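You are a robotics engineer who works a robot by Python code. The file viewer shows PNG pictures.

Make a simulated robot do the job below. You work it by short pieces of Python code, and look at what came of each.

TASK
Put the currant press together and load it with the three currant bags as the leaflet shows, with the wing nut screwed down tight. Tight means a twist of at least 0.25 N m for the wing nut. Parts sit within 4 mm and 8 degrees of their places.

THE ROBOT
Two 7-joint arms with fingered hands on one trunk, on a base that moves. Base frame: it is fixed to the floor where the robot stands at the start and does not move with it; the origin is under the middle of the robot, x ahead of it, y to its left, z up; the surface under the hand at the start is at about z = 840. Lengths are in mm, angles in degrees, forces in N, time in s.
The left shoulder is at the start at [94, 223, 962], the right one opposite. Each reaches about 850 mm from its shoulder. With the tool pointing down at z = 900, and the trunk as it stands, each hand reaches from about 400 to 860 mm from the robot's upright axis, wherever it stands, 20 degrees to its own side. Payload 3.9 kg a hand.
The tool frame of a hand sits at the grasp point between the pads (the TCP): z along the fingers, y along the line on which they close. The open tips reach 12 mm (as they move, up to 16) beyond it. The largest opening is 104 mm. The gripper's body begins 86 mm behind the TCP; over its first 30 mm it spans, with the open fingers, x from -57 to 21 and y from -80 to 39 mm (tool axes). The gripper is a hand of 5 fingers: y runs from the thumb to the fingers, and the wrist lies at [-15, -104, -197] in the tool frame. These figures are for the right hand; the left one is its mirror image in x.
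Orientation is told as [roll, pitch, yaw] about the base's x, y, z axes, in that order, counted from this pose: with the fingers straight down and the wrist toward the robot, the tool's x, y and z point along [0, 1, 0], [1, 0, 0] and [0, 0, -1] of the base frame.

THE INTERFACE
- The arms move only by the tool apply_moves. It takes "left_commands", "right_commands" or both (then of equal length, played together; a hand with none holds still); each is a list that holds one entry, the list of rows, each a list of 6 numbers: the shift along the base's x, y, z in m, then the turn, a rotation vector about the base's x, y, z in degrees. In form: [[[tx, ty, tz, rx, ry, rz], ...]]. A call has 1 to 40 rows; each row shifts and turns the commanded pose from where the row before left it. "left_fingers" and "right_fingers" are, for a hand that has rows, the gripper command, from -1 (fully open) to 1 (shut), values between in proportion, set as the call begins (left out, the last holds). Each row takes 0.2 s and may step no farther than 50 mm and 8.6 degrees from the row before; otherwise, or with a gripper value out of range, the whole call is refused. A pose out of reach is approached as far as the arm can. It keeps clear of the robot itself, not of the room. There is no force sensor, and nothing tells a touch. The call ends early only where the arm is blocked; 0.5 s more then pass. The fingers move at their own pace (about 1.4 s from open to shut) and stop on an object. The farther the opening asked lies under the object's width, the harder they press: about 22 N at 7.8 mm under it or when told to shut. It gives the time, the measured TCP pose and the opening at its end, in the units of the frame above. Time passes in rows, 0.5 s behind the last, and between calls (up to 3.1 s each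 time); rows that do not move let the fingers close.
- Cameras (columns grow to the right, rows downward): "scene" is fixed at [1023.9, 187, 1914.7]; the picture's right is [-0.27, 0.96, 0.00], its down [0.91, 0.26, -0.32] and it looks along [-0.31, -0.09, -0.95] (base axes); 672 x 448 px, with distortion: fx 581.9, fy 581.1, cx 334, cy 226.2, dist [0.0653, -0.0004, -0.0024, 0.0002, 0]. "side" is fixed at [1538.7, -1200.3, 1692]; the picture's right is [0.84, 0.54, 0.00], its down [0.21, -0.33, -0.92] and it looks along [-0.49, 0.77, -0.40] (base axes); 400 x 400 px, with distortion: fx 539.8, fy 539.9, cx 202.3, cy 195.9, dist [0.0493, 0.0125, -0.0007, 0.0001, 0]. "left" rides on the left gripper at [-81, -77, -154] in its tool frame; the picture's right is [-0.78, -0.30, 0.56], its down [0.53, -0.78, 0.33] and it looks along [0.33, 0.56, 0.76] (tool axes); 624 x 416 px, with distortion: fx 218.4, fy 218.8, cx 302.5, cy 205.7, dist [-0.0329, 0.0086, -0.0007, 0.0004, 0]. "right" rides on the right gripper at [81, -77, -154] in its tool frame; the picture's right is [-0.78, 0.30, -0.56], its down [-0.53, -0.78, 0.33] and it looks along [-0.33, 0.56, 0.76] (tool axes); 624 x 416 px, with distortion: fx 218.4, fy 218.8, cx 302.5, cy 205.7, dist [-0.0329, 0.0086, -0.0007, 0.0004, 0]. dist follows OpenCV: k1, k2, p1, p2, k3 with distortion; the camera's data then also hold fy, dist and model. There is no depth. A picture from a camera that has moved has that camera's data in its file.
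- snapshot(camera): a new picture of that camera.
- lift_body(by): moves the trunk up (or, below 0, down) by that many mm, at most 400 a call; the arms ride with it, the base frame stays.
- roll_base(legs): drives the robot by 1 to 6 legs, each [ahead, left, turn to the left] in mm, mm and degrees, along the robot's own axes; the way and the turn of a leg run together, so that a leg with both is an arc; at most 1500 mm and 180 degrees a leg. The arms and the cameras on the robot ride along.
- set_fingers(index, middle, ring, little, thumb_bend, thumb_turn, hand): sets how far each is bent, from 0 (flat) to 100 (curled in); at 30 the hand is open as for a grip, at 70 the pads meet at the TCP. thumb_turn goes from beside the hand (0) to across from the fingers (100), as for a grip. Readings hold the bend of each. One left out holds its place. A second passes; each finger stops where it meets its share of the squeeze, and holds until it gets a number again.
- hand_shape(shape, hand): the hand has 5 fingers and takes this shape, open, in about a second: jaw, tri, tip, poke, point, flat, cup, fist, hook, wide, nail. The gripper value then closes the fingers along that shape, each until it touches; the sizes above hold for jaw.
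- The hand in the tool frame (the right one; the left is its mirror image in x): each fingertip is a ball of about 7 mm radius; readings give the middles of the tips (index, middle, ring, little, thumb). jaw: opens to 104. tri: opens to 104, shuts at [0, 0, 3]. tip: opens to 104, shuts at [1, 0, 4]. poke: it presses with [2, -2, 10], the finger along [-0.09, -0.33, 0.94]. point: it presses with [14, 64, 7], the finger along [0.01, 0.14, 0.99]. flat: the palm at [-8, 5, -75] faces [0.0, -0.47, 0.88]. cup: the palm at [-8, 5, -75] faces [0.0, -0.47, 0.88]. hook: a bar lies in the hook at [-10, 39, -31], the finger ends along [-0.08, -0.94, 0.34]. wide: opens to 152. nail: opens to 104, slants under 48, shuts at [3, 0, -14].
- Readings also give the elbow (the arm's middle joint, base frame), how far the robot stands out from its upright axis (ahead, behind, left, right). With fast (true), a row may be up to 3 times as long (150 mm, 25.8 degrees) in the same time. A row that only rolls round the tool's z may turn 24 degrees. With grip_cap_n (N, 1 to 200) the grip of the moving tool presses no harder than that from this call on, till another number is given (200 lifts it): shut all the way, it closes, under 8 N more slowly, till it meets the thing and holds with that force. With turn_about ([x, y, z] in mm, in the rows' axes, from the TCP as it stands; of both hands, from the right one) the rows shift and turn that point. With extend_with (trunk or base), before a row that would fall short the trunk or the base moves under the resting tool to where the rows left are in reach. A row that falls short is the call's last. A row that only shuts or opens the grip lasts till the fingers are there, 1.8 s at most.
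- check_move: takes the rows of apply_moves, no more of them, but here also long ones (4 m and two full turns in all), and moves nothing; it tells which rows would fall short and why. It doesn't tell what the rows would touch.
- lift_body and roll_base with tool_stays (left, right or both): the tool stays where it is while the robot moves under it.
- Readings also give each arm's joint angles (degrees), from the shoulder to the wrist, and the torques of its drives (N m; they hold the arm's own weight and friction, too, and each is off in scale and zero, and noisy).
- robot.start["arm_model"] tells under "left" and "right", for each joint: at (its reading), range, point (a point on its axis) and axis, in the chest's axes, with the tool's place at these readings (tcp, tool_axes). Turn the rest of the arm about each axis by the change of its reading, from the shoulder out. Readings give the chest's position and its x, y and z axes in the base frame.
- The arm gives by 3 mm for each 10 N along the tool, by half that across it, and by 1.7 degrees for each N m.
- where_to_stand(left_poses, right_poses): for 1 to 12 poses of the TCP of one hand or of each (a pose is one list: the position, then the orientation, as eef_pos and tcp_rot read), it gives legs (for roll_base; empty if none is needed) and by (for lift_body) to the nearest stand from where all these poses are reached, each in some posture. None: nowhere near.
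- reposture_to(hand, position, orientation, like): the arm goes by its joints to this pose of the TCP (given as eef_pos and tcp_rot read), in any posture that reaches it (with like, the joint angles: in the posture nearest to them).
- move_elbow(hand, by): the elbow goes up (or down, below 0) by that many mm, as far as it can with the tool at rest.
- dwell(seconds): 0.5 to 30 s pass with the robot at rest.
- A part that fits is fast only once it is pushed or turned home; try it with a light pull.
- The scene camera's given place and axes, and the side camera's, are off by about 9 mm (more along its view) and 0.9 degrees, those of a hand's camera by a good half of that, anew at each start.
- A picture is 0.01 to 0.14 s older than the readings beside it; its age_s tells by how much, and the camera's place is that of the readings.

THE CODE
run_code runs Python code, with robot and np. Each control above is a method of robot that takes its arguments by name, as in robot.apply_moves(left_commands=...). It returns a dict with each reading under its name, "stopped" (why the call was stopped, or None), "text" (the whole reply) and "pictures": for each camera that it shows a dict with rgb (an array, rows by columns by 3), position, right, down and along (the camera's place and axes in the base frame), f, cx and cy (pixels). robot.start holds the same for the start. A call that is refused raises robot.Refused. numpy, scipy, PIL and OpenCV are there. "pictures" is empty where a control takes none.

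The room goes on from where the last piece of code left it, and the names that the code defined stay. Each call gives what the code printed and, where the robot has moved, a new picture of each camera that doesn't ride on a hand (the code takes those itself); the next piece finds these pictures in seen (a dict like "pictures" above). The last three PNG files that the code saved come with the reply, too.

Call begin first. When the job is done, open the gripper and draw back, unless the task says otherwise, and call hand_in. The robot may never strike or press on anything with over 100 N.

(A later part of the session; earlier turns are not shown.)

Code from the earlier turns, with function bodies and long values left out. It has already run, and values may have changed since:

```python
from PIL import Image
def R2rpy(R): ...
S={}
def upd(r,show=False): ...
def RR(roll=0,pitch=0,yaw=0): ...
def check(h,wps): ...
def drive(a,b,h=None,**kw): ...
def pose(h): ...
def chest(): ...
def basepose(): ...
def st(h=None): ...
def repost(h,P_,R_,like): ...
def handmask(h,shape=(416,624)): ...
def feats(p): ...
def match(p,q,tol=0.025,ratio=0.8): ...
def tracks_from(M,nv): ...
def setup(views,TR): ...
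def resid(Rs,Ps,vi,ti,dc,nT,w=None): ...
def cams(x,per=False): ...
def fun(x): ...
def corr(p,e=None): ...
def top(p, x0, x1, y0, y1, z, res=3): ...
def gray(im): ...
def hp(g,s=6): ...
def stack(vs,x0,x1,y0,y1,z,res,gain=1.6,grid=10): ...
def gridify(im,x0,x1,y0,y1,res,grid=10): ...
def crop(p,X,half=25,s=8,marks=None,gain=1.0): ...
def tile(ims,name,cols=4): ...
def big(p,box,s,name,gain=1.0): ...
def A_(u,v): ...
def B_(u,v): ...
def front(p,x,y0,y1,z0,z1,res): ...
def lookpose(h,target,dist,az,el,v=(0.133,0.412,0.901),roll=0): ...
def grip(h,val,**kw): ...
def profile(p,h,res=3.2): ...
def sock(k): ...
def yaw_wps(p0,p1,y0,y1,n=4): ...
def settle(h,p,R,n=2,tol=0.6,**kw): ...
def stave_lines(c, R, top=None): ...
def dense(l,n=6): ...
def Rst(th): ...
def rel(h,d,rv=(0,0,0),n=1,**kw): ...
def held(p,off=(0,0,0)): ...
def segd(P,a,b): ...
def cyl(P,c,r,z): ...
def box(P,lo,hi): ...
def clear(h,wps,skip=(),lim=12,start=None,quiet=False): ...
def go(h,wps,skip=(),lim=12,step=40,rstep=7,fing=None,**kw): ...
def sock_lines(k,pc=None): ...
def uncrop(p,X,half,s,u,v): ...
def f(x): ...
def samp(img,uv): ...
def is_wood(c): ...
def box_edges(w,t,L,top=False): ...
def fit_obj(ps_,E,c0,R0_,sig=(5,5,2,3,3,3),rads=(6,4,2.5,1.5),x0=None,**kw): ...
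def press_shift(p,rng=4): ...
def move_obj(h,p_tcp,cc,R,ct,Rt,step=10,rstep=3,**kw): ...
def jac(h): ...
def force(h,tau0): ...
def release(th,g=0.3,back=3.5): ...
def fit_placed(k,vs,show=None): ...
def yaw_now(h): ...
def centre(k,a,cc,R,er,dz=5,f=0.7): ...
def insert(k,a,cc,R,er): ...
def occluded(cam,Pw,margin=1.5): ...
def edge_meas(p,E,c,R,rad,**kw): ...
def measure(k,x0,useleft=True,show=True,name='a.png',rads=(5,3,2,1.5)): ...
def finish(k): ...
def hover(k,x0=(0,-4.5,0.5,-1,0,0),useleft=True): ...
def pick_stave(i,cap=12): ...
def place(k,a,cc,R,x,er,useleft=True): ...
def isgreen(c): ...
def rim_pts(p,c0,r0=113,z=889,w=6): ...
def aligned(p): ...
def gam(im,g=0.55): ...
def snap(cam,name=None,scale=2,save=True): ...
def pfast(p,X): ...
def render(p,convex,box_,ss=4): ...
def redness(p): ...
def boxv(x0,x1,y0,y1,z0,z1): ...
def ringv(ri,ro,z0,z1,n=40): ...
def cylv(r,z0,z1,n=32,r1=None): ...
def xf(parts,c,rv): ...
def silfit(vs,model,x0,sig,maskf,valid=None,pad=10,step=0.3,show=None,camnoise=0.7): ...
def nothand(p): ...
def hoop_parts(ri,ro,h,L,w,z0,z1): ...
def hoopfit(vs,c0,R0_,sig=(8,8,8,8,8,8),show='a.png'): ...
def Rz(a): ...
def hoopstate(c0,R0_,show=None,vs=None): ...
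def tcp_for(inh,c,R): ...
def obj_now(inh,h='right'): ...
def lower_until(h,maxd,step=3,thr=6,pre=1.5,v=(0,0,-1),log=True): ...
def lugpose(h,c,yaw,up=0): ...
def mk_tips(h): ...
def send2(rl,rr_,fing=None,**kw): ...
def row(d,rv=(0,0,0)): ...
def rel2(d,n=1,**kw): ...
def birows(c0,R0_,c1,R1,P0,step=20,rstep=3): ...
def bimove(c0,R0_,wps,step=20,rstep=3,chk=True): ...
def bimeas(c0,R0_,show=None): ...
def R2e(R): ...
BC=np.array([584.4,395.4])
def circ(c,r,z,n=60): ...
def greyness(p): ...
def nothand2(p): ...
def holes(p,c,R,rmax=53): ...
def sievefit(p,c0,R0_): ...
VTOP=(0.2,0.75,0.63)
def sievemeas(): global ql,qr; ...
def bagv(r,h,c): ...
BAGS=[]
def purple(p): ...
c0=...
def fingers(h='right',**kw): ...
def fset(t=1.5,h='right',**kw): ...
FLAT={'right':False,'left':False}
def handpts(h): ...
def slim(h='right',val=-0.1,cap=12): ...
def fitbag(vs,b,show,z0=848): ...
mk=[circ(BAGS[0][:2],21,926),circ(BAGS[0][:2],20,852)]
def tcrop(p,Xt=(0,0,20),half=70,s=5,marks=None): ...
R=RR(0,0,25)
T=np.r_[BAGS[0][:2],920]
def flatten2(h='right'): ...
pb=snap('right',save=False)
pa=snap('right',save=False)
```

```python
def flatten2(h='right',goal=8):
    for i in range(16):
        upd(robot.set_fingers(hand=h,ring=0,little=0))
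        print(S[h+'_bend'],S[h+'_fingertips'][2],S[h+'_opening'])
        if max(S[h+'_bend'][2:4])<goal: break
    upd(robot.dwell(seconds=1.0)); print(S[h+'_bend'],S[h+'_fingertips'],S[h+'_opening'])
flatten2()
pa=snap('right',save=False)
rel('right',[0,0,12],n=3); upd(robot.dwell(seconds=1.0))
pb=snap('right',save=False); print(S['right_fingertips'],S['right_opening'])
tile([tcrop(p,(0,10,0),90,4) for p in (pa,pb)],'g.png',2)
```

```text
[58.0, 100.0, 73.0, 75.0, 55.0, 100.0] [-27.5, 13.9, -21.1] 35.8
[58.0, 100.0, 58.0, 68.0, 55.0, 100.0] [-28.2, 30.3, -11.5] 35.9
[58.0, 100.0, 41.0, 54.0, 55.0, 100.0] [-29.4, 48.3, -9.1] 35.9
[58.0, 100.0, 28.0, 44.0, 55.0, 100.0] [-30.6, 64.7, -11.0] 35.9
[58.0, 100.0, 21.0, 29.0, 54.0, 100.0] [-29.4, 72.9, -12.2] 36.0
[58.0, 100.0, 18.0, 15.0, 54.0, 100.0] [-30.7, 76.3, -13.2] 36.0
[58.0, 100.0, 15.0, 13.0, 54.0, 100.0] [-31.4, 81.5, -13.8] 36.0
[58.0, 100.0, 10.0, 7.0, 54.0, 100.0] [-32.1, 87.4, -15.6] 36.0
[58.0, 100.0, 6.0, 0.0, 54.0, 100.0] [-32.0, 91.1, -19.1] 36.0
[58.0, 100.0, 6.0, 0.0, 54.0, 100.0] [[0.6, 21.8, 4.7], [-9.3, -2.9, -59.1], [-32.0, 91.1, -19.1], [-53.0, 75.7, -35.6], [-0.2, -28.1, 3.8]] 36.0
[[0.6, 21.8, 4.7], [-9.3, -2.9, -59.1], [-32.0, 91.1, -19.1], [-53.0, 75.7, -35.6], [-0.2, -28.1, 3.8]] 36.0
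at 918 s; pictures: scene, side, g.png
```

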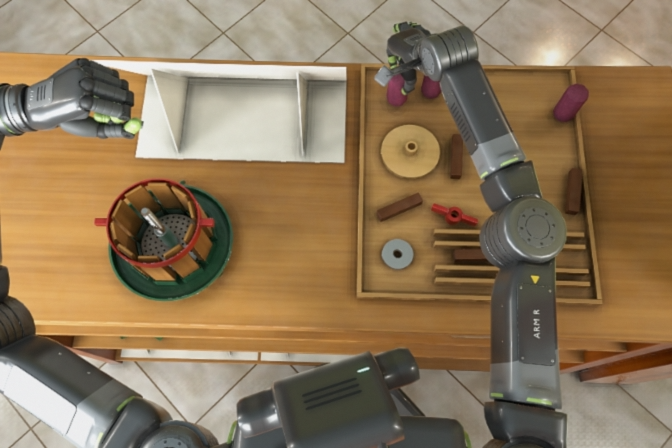

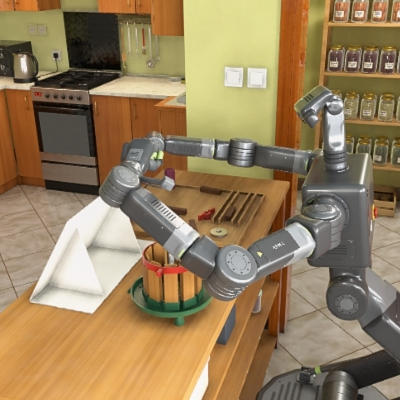

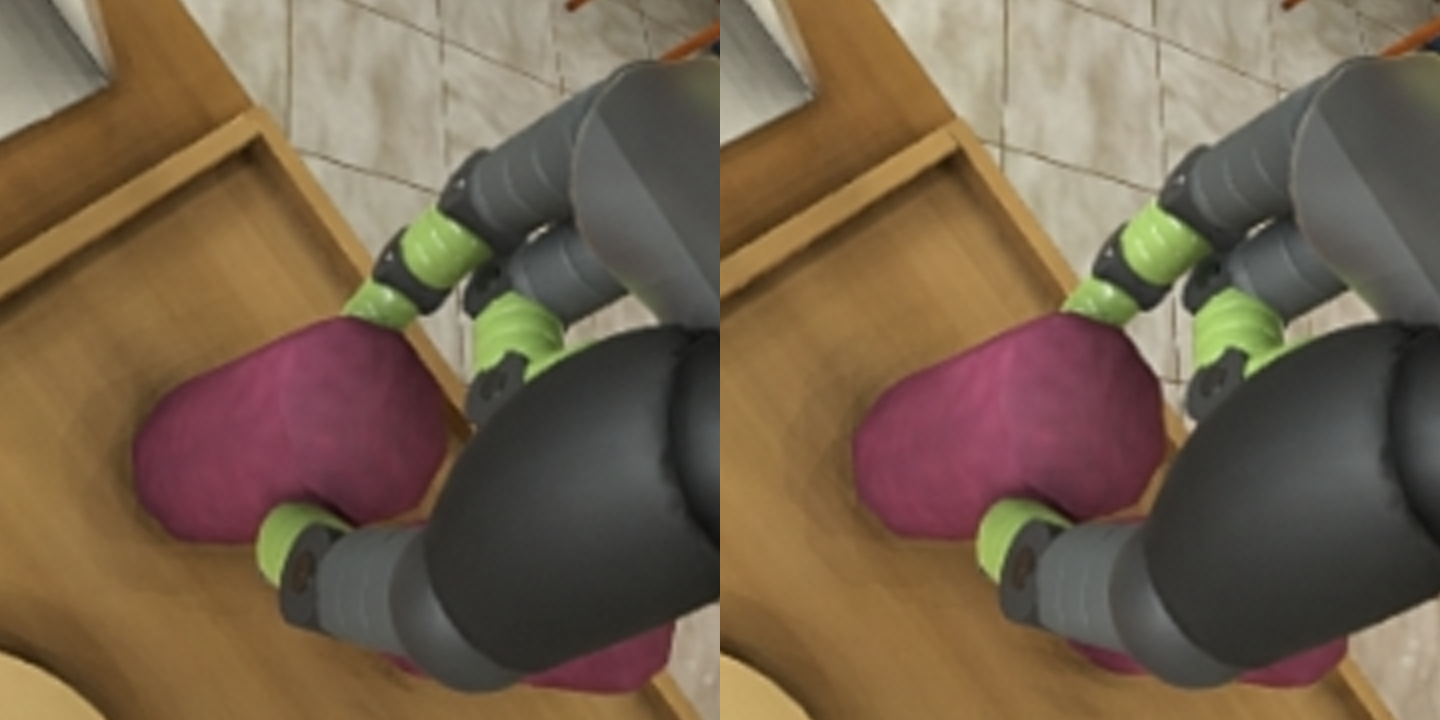

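```python
P_,R=pose('right')
go('right',[(P_+[0,0,30],R,15),([895,-35,1060],R,25),([760,-20,1150],RR(0,0,10),30),([600,70,1190],RR(0,0,0),30)],skip=('tray',))
upd(robot.dwell(seconds=0.5))
def intool(p,P_,R_):
    q=dict(p); q['position']=R_.T@(p['position']-P_)
    for k in('right','down','along'): q[k]=R_.T@p[k]
    return q
IH=[]
pl=snap('left',save=False); IH.append(intool(pl,*pose('right'))); pr=snap('right',save=False); IH.append(intool(pr,*pr['tcp']))
ia=profile(pl,'right')
go('right',[([600,70,1190],RR(0,0,-70))]); upd(robot.dwell(seconds=0.5))
pl2=snap('left',save=False); IH.append(intool(pl2,*pose('right')))
def bagin(x): return xf(xf(bagv(21,84,6.5),[0,0,0],[180,0,0]),x[:3],[x[3],x[4],0]) # x: bottom centre in tool frame, tilt
def fit_inhand(IH,show='ih.png'):
    return silfit(IH,bagin,[0,-2,72,0,0],[10,10,10,10,10],purple,valid=nothand,show=show)
xb=fit_inhand(IH); print(xb,S['right_opening'])
Image.fromarray(np.hstack([ia,tcrop(snap('right',save=False),(0,0,20),64,5)])).save('prof.png')
```

```text
[-0.1 -3.2 70.7 -0.4 -0.1] 35.6
at 926 s; pictures: scene, side, ih.png, prof.png
```

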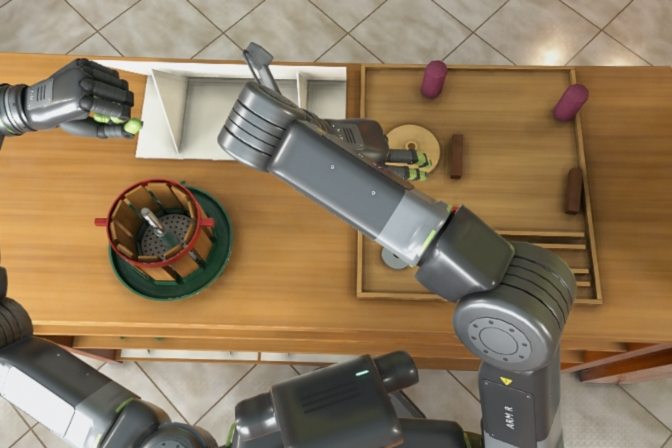

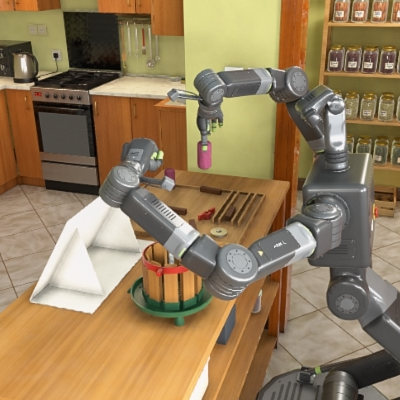

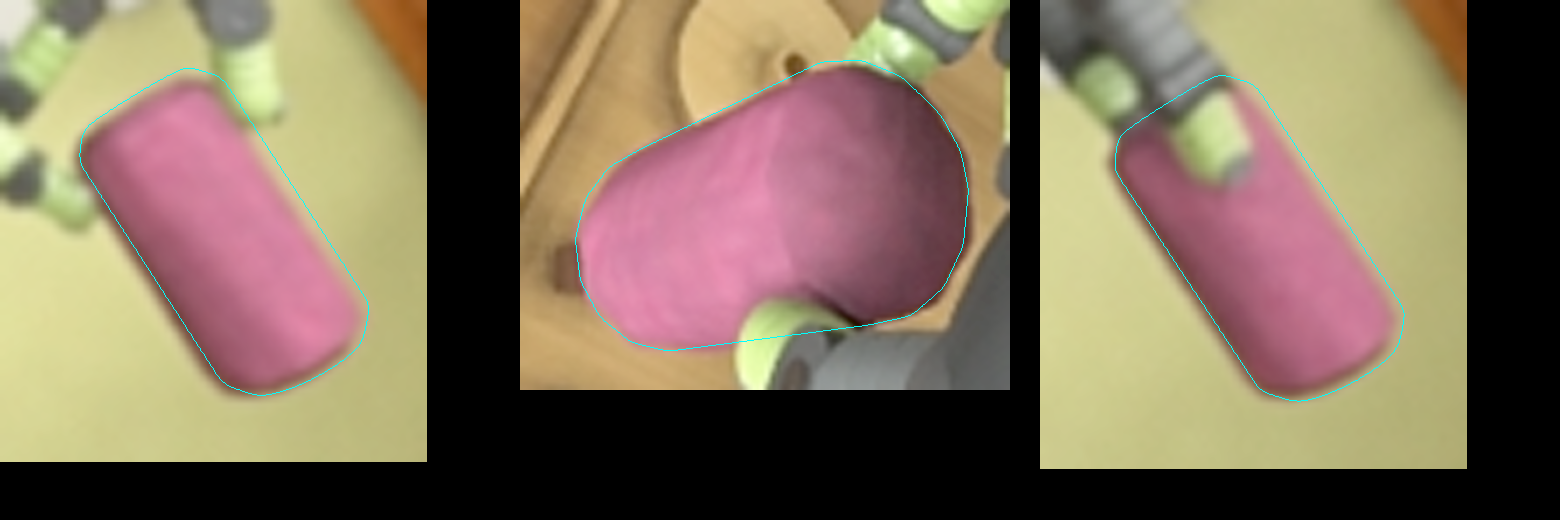

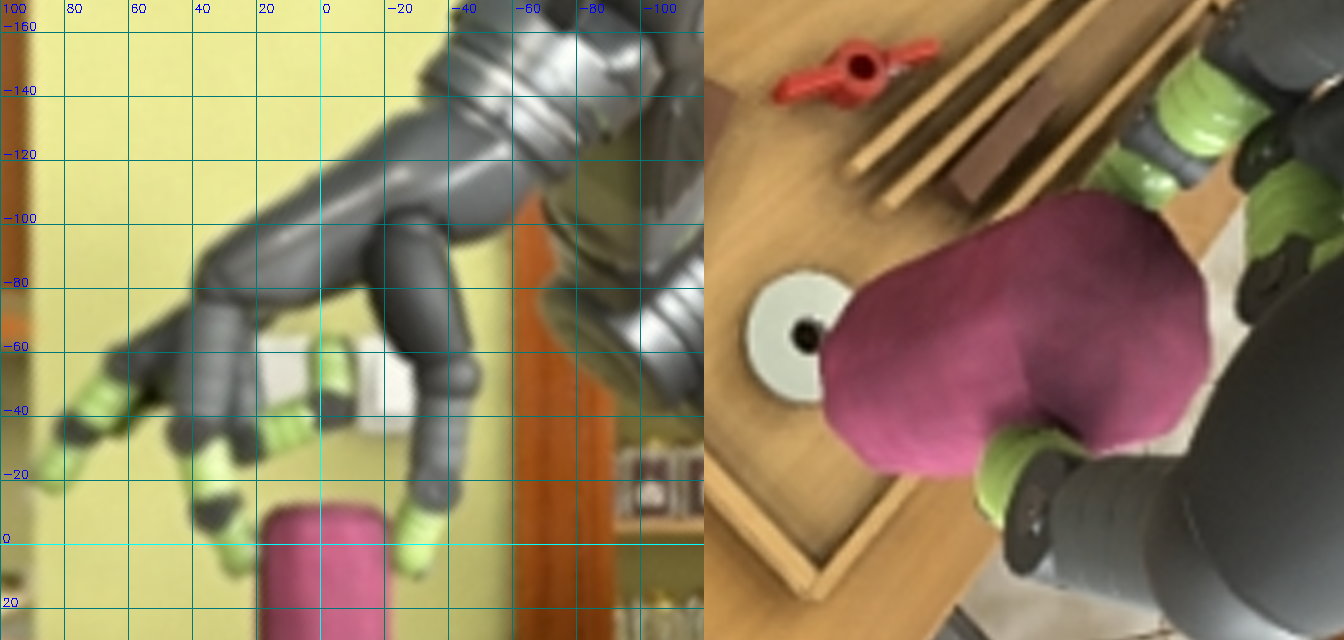

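```python
upd(robot.lift_body(by=185,tool_stays='both'))
drive(140,290,0); st()
def hand_gap(PL,RL,PR,RRm):
    a=handpts('left'); b=handpts('right'); A=PL+a[:,:3]@RL.T; B=PR+b[:,:3]@RRm.T
    return float((np.linalg.norm(A[:,None]-B[None],axis=2)-a[:,3,None]-b[None,:,3]).min())
def bagpose(beta,r=33.5,inh=(0,-2.5,71),z=881.5):
    R=RR(0,0,beta+90); c=np.r_[np.array(BC)+r*np.array([np.cos(np.radians(beta)),np.sin(np.radians(beta))]),z]
    return c-R@np.array(inh,float),R
for d,az,el in [(380,-75,25),(400,-70,35),(380,-60,30)]:
    PL,RL=lookpose('left',[*BC,1000],d,az,el,v=VTOP)
    print(PL,R2rpy(RL),check('left',[(PL,RL)]).split('\n')[0],[round(min(hand_gap(PL,RL,bagpose(b)[0]+[0,0,dz],bagpose(b)[1]) for dz in(0,60,120,180))) for b in(-58.8,61.2,-58.8-120+360-360)])
```

```text
base [136.9 289.7   0.2]
left pos [ 612.3  573.9 1224.6] rot [ -0.1 -57.4 -82. ] open 0.0 q [59.5, 62.1, -46.6, 73.6, 163.9, -77.2, -80.0] elb [ 294.8  795.2 1193.4]
right pos [ 569.7  301.2 1190.3] rot [  0.1   0.  -70. ] open 35.6 q [137.8, -11.2, -127.6, 81.0, 123.8, -92.0, 136.5] elb [ 370.8  146.  1495.1]
base [136.9 289.7   0.2] trunk [-381.0, 10.0] t 932.5
[ 619.6  665.7 1030.7] [  0.  -14.5 -62.2] every row is in reach [214, 123, 112]
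[ 588.8  675.9 1081.5] [ -0.   -4.2 -55.9] every row is in reach [223, 117, 97]
[ 548.1  662.6 1050.5] [  0.   -9.3 -46.6] every row is in reach [207, 104, 82]
at 932 s; pictures: scene, side
```

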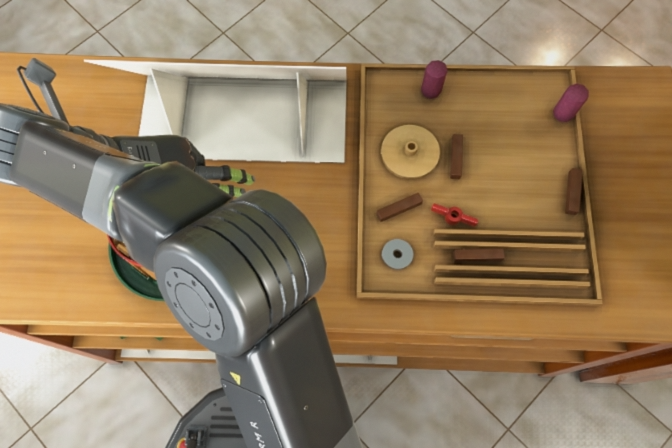

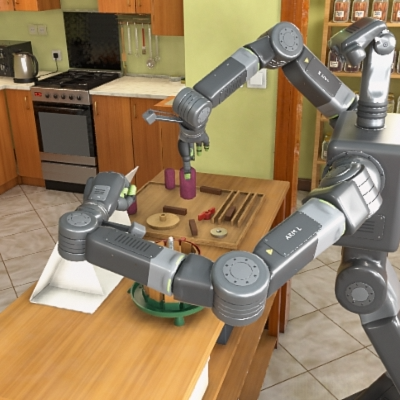

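```python
PL,RL=lookpose('left',[*BC,1000],400,-70,35,v=VTOP); OBS=(PL,RL)
go('left',[(PL+[0,0,120],None),(PL,RL)]); st('left')
Tb,Rb=bagpose(181.2); print(Tb,R2rpy(Rb))
print(check('right',[(Tb+[0,0,200],Rb),(Tb+[0,0,100],Rb),(Tb,Rb)]).split('\n')[0])
go('right',[(Tb+[0,0,200],Rb,25),(Tb+[0,0,130],Rb,20)]); upd(robot.dwell(seconds=0.5)); st('right')
pl=snap('left','obs',save=False); pr=snap('right',save=False)
c0=Tb+Rb@[0,-2.5,71]
mk=[circ(c0[:2],21,881.5),circ(BC,62,1002),np.array([[*BC,900],[*BC,1041]]),circ(c0[:2],21,1012)]
tile([crop(pl,[*BC,1000],80,5,marks=mk),crop(pr,[*c0[:2],1000],80,5,marks=mk)],'g.png',2)
```

```text
left pos [ 588.5  676.5 1081. ] rot [  0.4  -4.  -56. ] open 0.0 q [51.5, 72.8, -40.1, 91.4, 107.5, -72.3, -45.1] elb [ 242.2  824.8 1210.4]
base [136.9 289.7   0.2] trunk [-381.0, 10.0] t 935.2
[551.  392.2 952.5] [  0.    0.  -88.8]
right hand would fall short: row 1 (row 1: the arm would meet the robot's body; short by 7.0 mm and 1.0 degrees; another posture of the arm reaches the last pose; with extend_with the robot looks for a place from which the rows are in reach)
SHORT right [ 0.  -6.6 73.1] 1.2 [115.9, -21.4, -109.5, 56.8, 112.6, -115.4, 156.8]
Traceback (most recent call last):
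  File "code106", line 5, in <module>
    go('right',[(Tb+[0,0,200],Rb,25),(Tb+[0,0,130],Rb,20)]); upd(robot.dwell(seconds=0.5)); st('right')
    ~~^^^^^^^^^^^^^^^^^^^^^^^^^^^^^^^^^^^^^^^^^^^^^^^^^^^^^
  File "code36", line 41, in go
    if np.linalg.norm(e)>8 or er>3: print('SHORT',h,e,round(er,1),S[h+'_joint angles']); raise Exception('short')
                                                                                         ^^^^^^^^^^^^^^^^^^^^^^^^
Exception: short
at 937 s; pictures: scene, side
```

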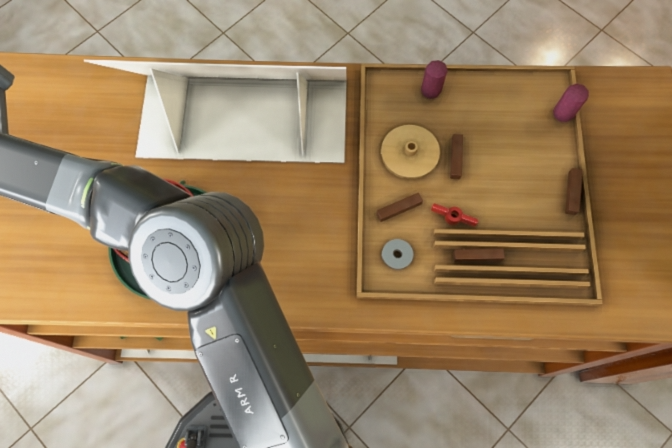

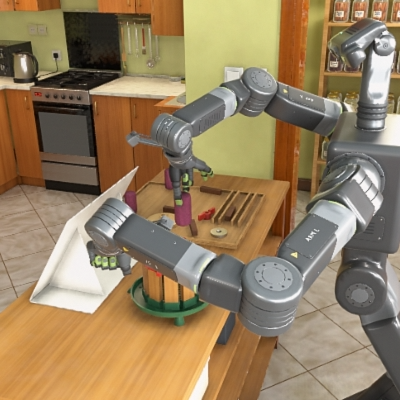

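```python
drive(140,390,tool_stays='both'); st()
print(check('right',[(Tb+[0,0,200],Rb),(Tb+[0,0,100],Rb),(Tb+[0,0,50],Rb),(Tb,Rb)]).split('\n')[0])
```

```text
base [139.1 389.9   0.2]
left pos [ 587.8  676.4 1081.5] rot [  0.1  -4.1 -56.1] open 0.0 q [53.4, 66.5, -42.6, 104.2, 97.2, -68.8, -26.9] elb [ 271.2  910.5 1195.1]
right pos [ 552.2  384.7 1155.6] rot [  0.    0.2 -87.6] open 35.6 q [118.9, -2.8, -110.1, 81.8, 111.9, -110.7, 162.3] elb [ 439.5  205.7 1419.7]
base [139.1 389.9   0.2] trunk [-382.0, 9.0] t 940.2
every row is in reach
at 940 s; pictures: scene, side
```

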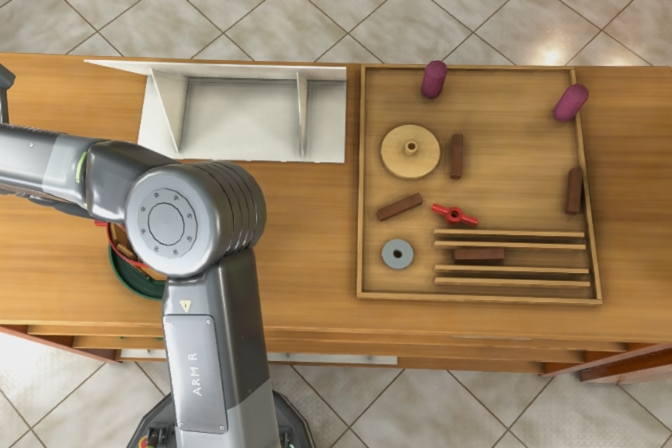

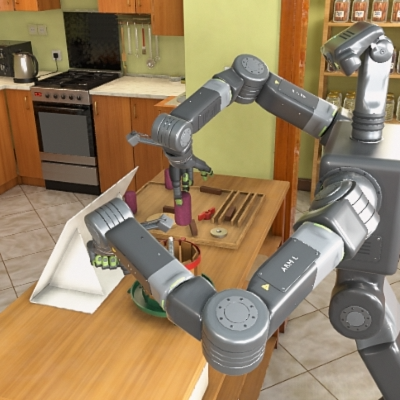

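```python
go('right',[(Tb+[0,0,200],Rb,25)])
go('right',[(Tb+[0,0,130],Rb,15)]); upd(robot.dwell(seconds=0.5)); st('right')
def look2(c0,zc=1000,half=70,s=5,name='g.png',extra=[]):
    pl=snap('left',save=False); pr=snap('right',save=False)
    P_,R_=pose('right'); cb=P_+R_@np.array(INH)
    mk=[circ(BC,62,1002),np.array([[*BC,950],[*BC,1041]]),circ(cb[:2],21,cb[2]+4),circ(cb[:2],21,cb[2]+78)]+extra
    tile([crop(pl,[*BC,zc],half,s,marks=mk),crop(pr,[*c0[:2],zc],half,s,marks=mk)],name,2); return pl,pr
INH=[0,-2.5,71]; c0=Tb+Rb@INH
look2(c0,1030);
```

```text
right pos [ 551.7  393.1 1079.9] rot [  0.2  -0.1 -88.9] open 35.6 q [103.6, -2.7, -104.4, 82.0, 99.3, -113.9, 169.9] elb [ 471.7  204.1 1338.3]
base [139.  389.8   0.2] trunk [-382.0, 9.0] t 942.8
at 943 s; pictures: scene, side, g.png
```

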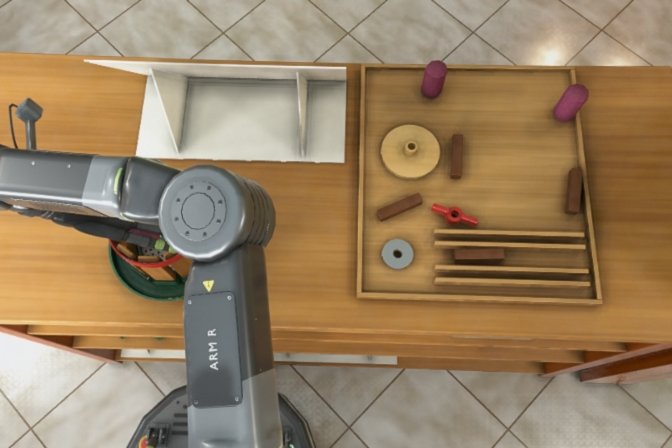

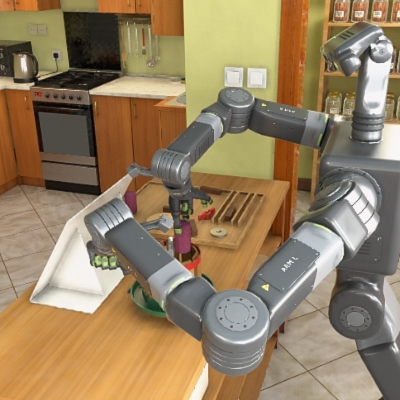

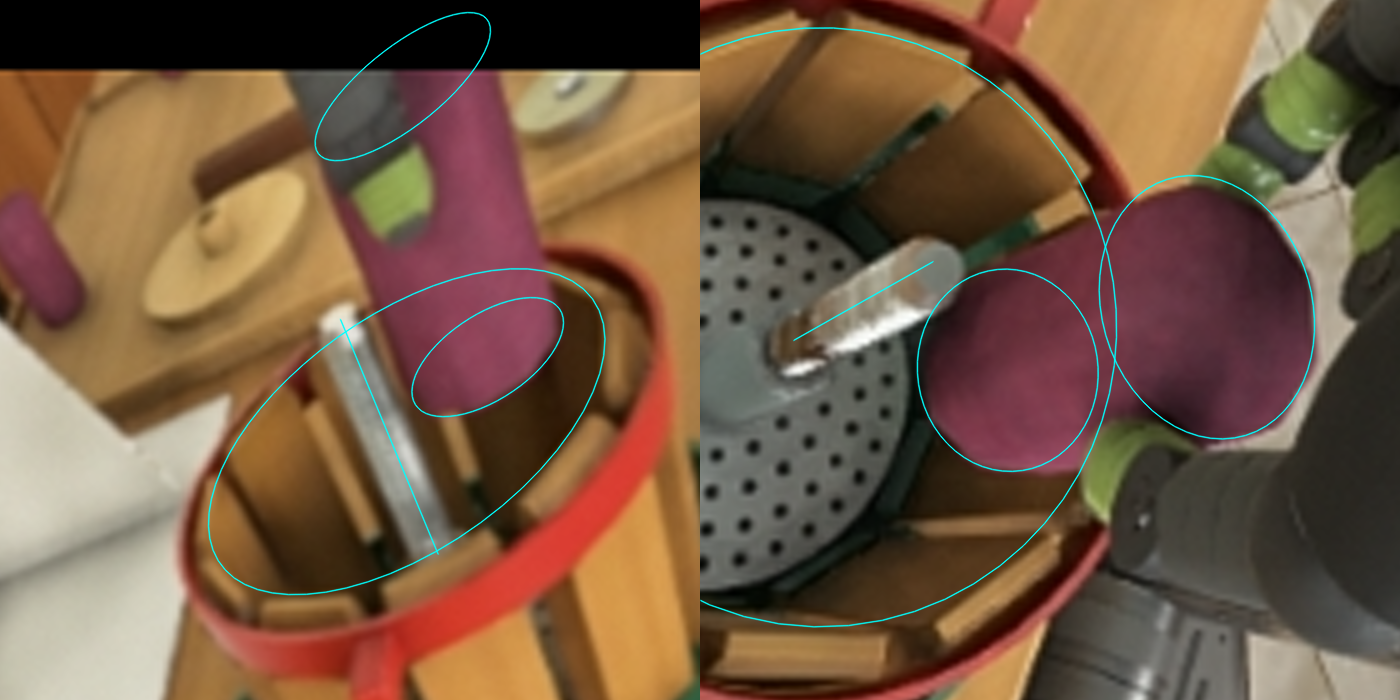

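```python
rel('right',[-0.7,-0.5,0])
hit,dz=lower_until('right',pose('right')[0][2]-(Tb[2]+18),step=8,thr=7,pre=3)
print(hit,pose('right')[0]-Tb,R2rpy(pose('right')[1]),S['right_joint angles'],S['right_fingertips'],S['right_opening'])
look2(c0,990);
```

```text
[(11.0, 11.7, -1.0), (19.0, 19.1, -0.5), (27.0, 28.0, -2.6), (35.0, 34.3, -1.3), (43.0, 42.7, -2.6), (51.0, 50.6, -0.9), (59.0, 59.7, -0.4), (67.0, 66.4, -2.4), (75.0, 75.0, -1.6), (83.0, 83.4, -1.9), (91.0, 90.1, -2.7), (99.0, 97.5, -3.0), (107.0, 107.7, -3.4), (115.0, 115.4, -2.7)]
False [-1.4 -1.4 12.7] [  0.2  -0.1 -88.9] [84.1, -2.4, -101.8, 79.5, 80.8, -114.2, 171.8] [[0.6, 21.8, 4.7], [-9.3, -2.9, -59.1], [-32.0, 91.1, -19.1], [-53.0, 75.7, -35.6], [-0.2, -28.1, 3.8]] 35.6
at 953 s; pictures: scene, side, g.png
```

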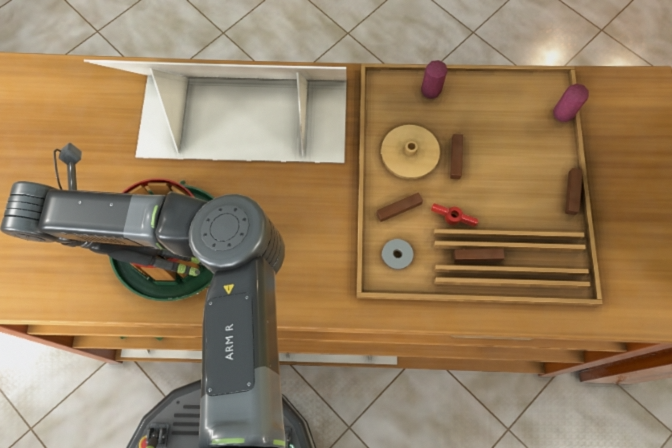

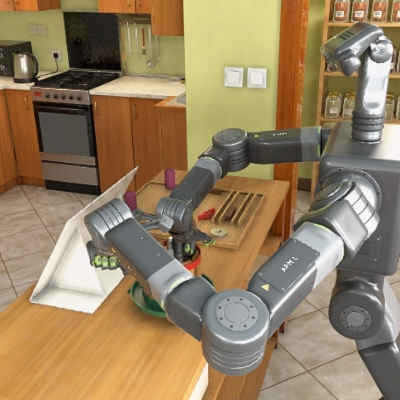

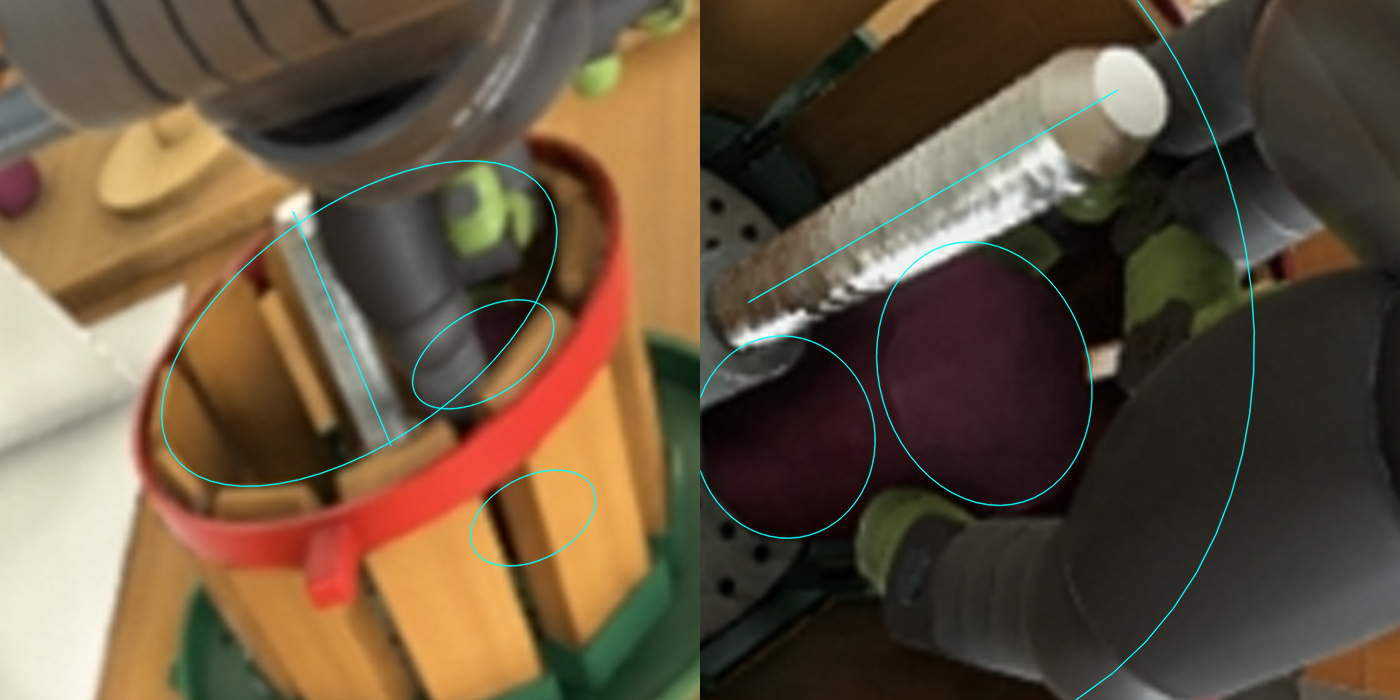

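```python
rel('right',[0.6,0.8,0])
hit,dz=lower_until('right',16,step=2,thr=3.5,pre=1.5)
print(hit,pose('right')[0]-Tb,R2rpy(pose('right')[1]),S['right_fingertips'],S['right_opening'])
look2(c0,990);
```

```text
[(3.5, 2.2, 0.4), (5.5, 5.1, 0.9), (7.5, 6.4, -0.1), (9.5, 8.7, 1.0), (11.5, 10.7, 0.6), (13.5, 12.7, -0.7), (15.5, 13.5, 0.1), (17.5, 16.2, 2.7)]
False [ 0.4  1.  -3.6] [  0.3  -0.1 -88.9] [[0.6, 21.8, 4.7], [-9.3, -2.9, -59.1], [-32.0, 91.1, -19.1], [-53.0, 75.7, -35.6], [-0.2, -28.1, 3.8]] 35.6
at 958 s; pictures: scene, side, g.png
```

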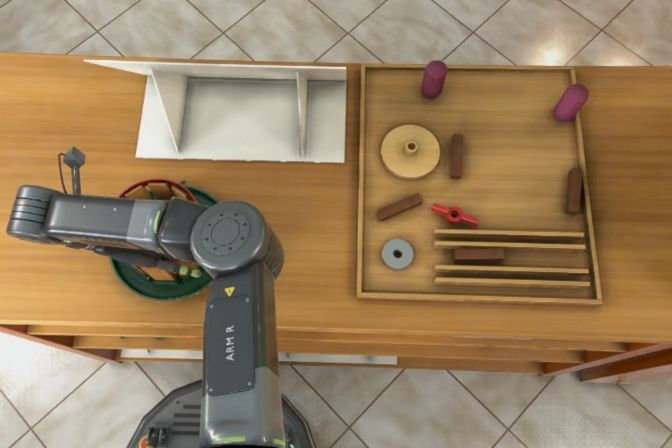

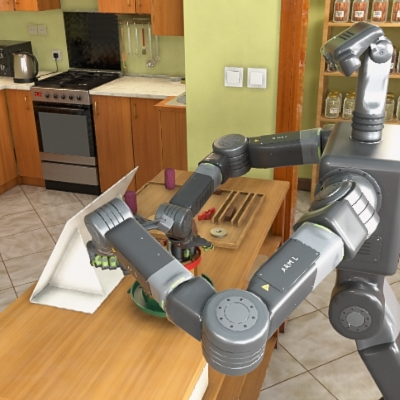

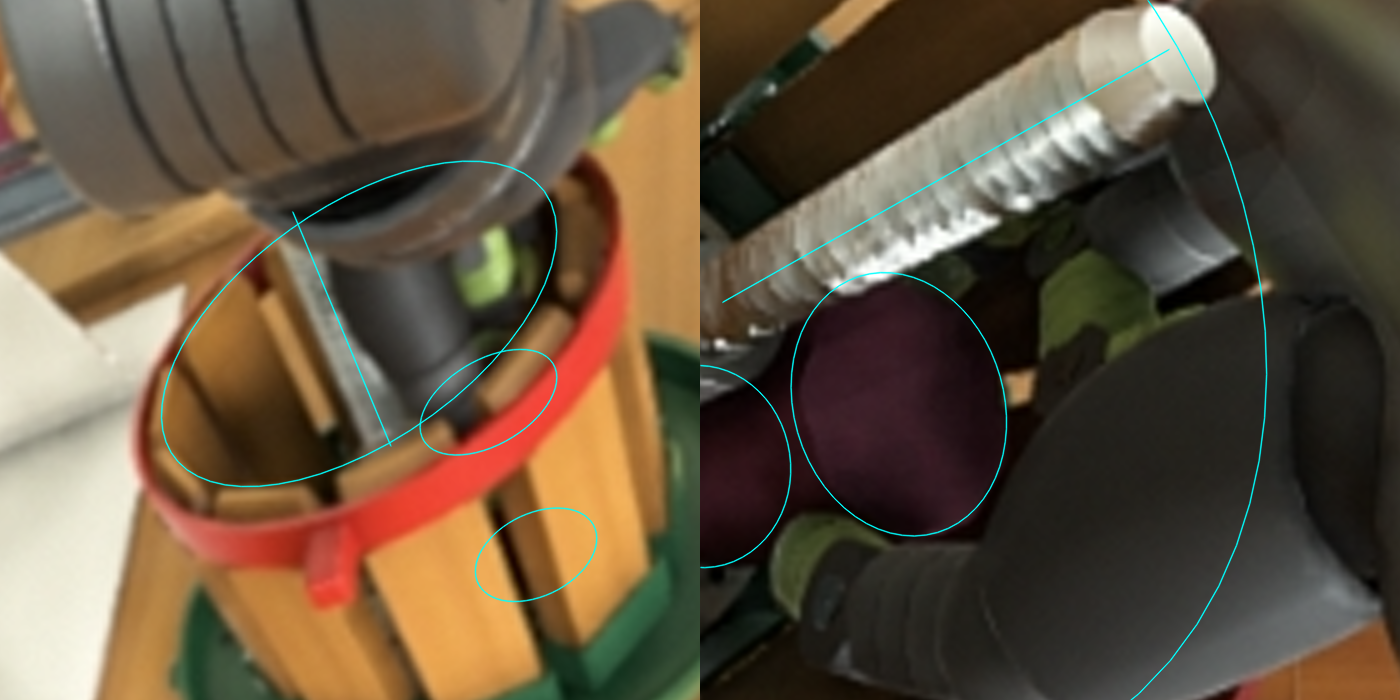

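```python
rel('right',[0,0,1.5]); t0=np.array(S['right_joint torques'])
def release_idx(goal=51,h='right'):
    for i in range(4):
        upd(robot.set_fingers(hand=h,index=goal)); upd(robot.dwell(seconds=0.5))
        print(S[h+'_bend'],S[h+'_fingertips'][0],S[h+'_fingertips'][4],S[h+'_opening'])
        if S[h+'_bend'][0]<=goal+0.5: break
release_idx(); print(force('right',t0))
pa=snap('right',save=False)
tile([tcrop(pa,(0,0,0),70,8)],'g.png',1)
```

```text
[51.0, 100.0, 6.0, 0.0, 50.0, 100.0] [-1.1, 31.0, 3.8] [0.2, -29.7, 3.3] 44.6
[-0.1  1.   2. ]
at 960 s; pictures: scene, side, g.png
```

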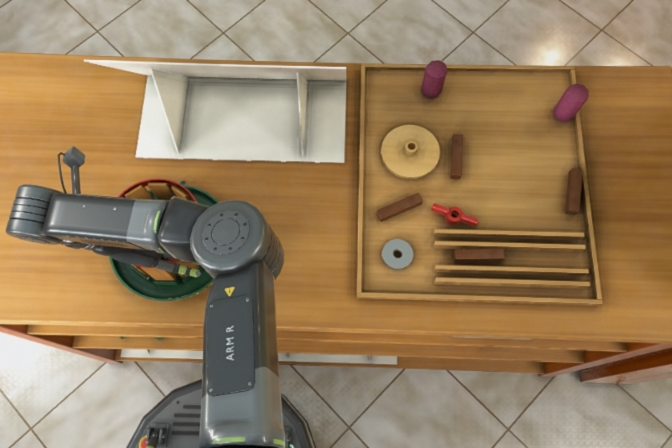

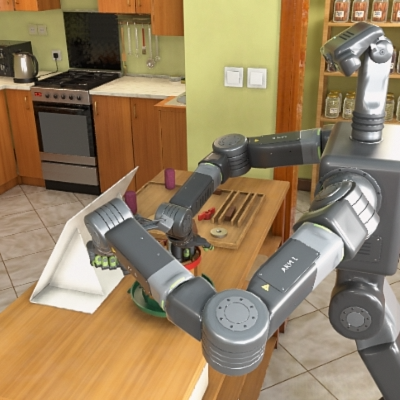

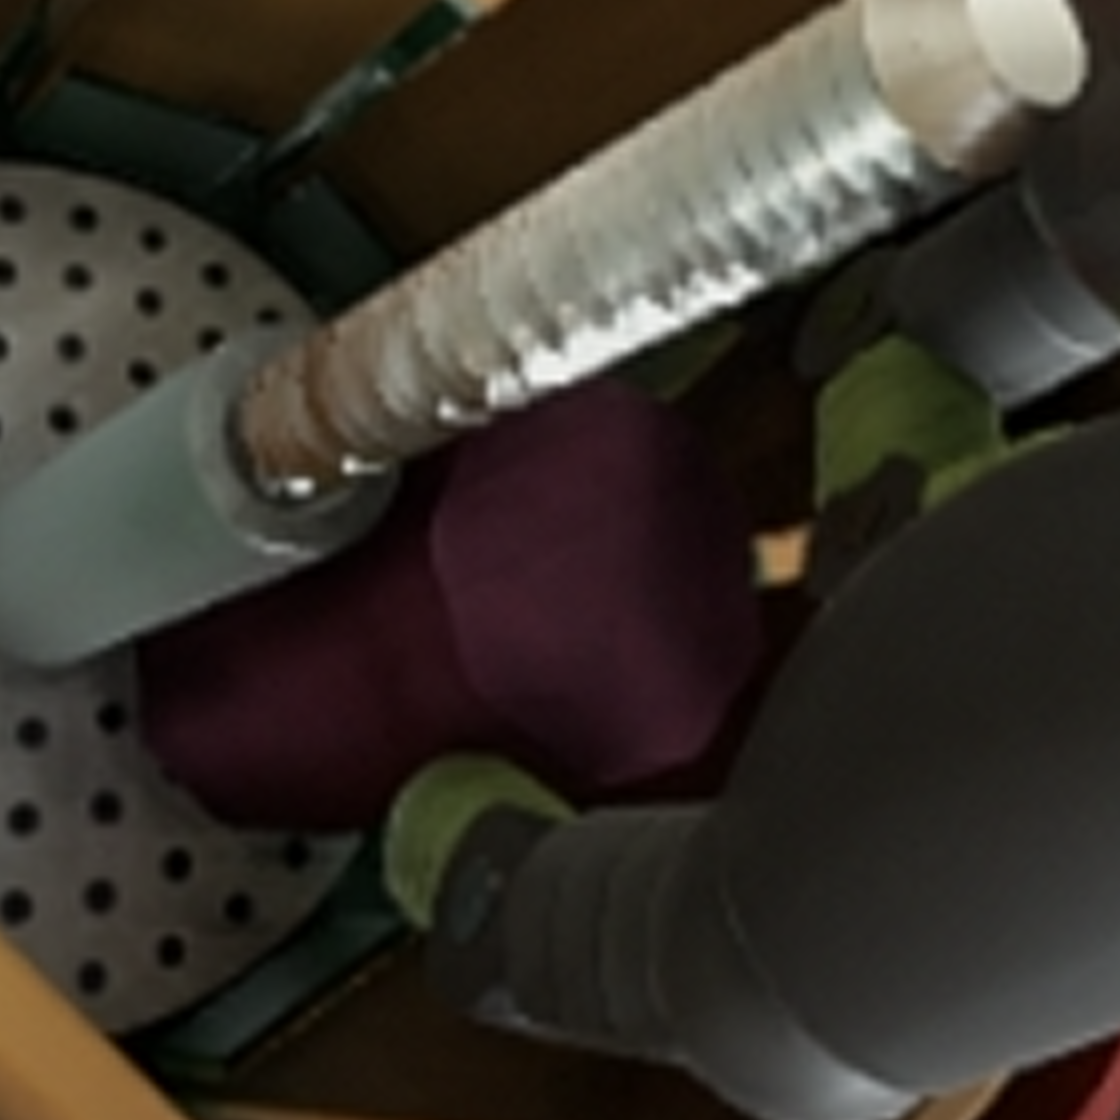

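```python
rel('right',Rb@[0,-1.5,0]+[0,0,1]); rel('right',[0,0,14],n=5)
pa=snap('right',save=False); print(force('right',t0))
rel('right',[0,0,100],n=8); upd(robot.dwell(seconds=0.5))
pb=snap('right',save=False)
mk=[circ(c0[:2],20,885),circ(c0[:2],20,960),circ(BC,62,1002)]
tile([crop(p,[*c0[:2],950],60,6,marks=mk,gain=1.6) for p in (pa,pb)],'g.png',2); st('right')
```

```text
[-0.2  0.5  1.5]
right pos [ 551.3  393.8 1064.9] rot [  0.2  -0.1 -88.9] open 45.4 q [100.1, -2.5, -102.7, 82.2, 96.1, -115.1, 171.0] elb [ 473.4  203.9 1321.1]
base [139.  389.8   0.2] trunk [-382.0, 9.0] t 965.2
at 965 s; pictures: scene, side, g.png
```

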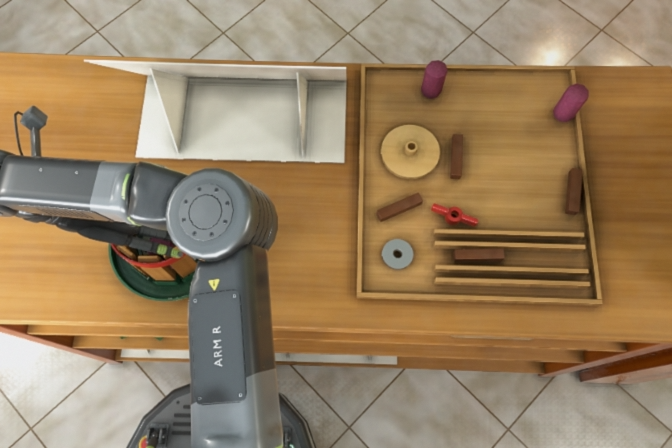

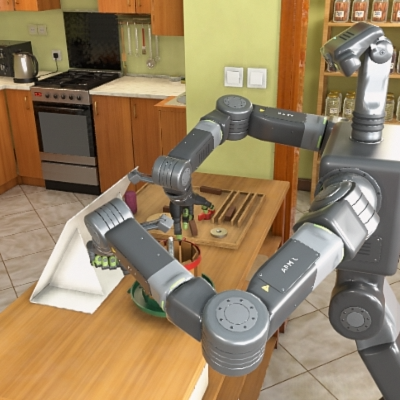

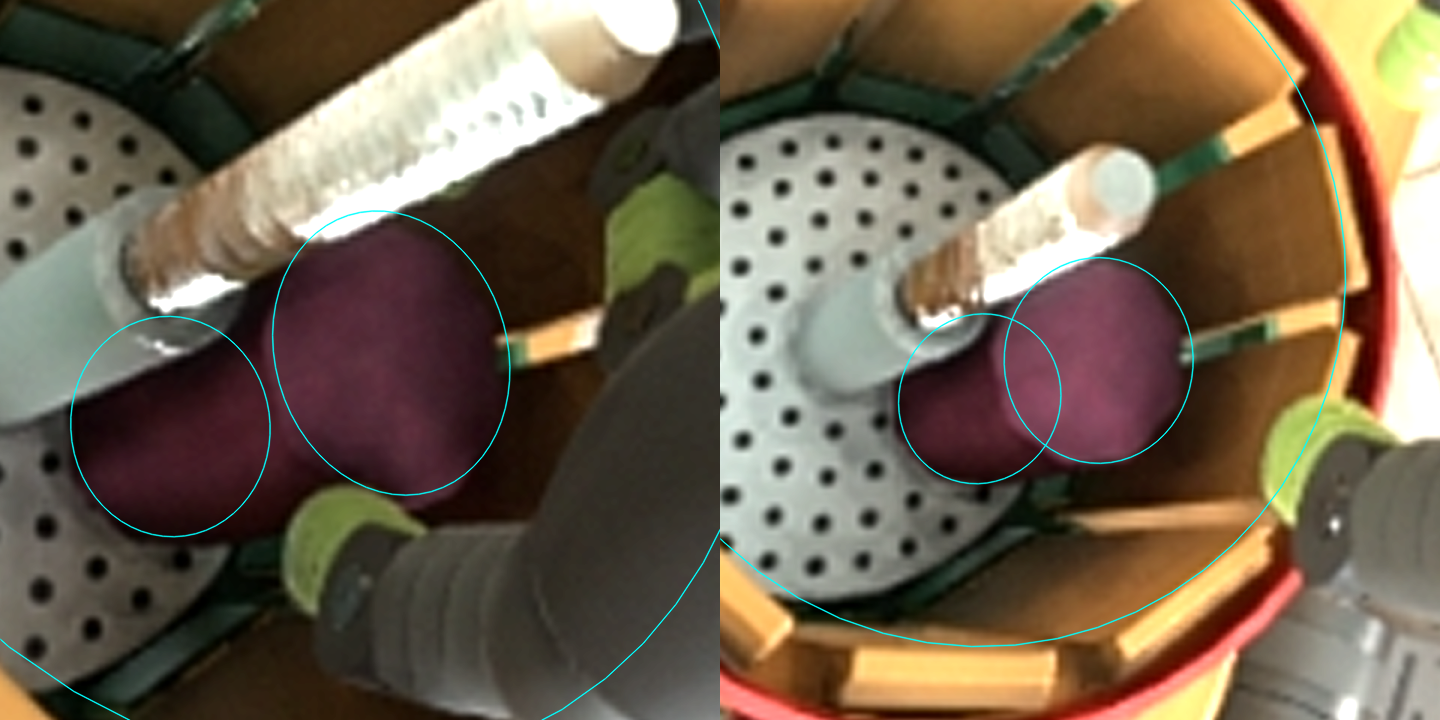

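```python
def chestz(): return S['chest position'][2]
def trunk_to(up_left):
    by=S['trunk travel left (down, up)'][1]-up_left
    if abs(by)>8: upd(robot.lift_body(by=float(by),tool_stays='both'))
RMEAS=RR(0,-57.3,-82.3)
def left_meas():
    b=basepose(); P_=np.array([b[0]+475,b[1]+279,1225.]); p,R=pose('left')
    if np.linalg.norm(p-P_)>10: go('left',[([p[0],p[1],max(p[2],1180)],None),(P_,RMEAS)])
def right_home(yaw0=None,z=1180):
    b=basepose(); p,R=pose('right'); y0=R2rpy(R)[2] if yaw0 is None else yaw0
    p1=np.array([p[0],p[1],max(p[2],z-30)]); p2=np.array([b[0]+440,b[1]-60,z])
    go('right',[(p1,None)]+yaw_wps(p1,p2,y0,0),skip=('spindle','basket') if p[2]<1100 else ())
right_home(); FLAT['right']=False
upd(robot.hand_shape(shape='tip',hand='right'))
left_meas(); drive(178,50,0); trunk_to(230); 
grip('right',-0.25,grip_cap_n=10); st(); print(S['right_bend'])
for yaw in (0,10,20):
    print(yaw,check('right',[([860,-100,1050],RR(0,0,yaw)),([942,-91,980],RR(0,0,yaw)),([942,-91,920],RR(0,0,yaw))]).split('\n')[0])
```

```text
base [178.   50.6   0.2]
left pos [ 652.6  326.6 1225.6] rot [  0.2 -57.2 -82.2] open 0.0 q [88.9, 53.0, -21.2, 75.1, 142.4, -81.9, -37.7] elb [ 443.2  529.  1012.4]
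right pos [ 618.   -12.7 1180.7] rot [-0.1  0.2 -0.2] open 54.9 q [149.8, 26.4, -86.1, 94.1, 101.5, -98.8, 69.3] elb [ 440.2 -299.6 1268.2]
base [178.   50.6   0.2] trunk [-162.0, 230.0] t 981.9
[49.0, 94.0, 96.0, 97.0, 47.0, 100.0]
0 every row is in reach
10 every row is in reach
20 every row is in reach
at 982 s; pictures: scene, side
```

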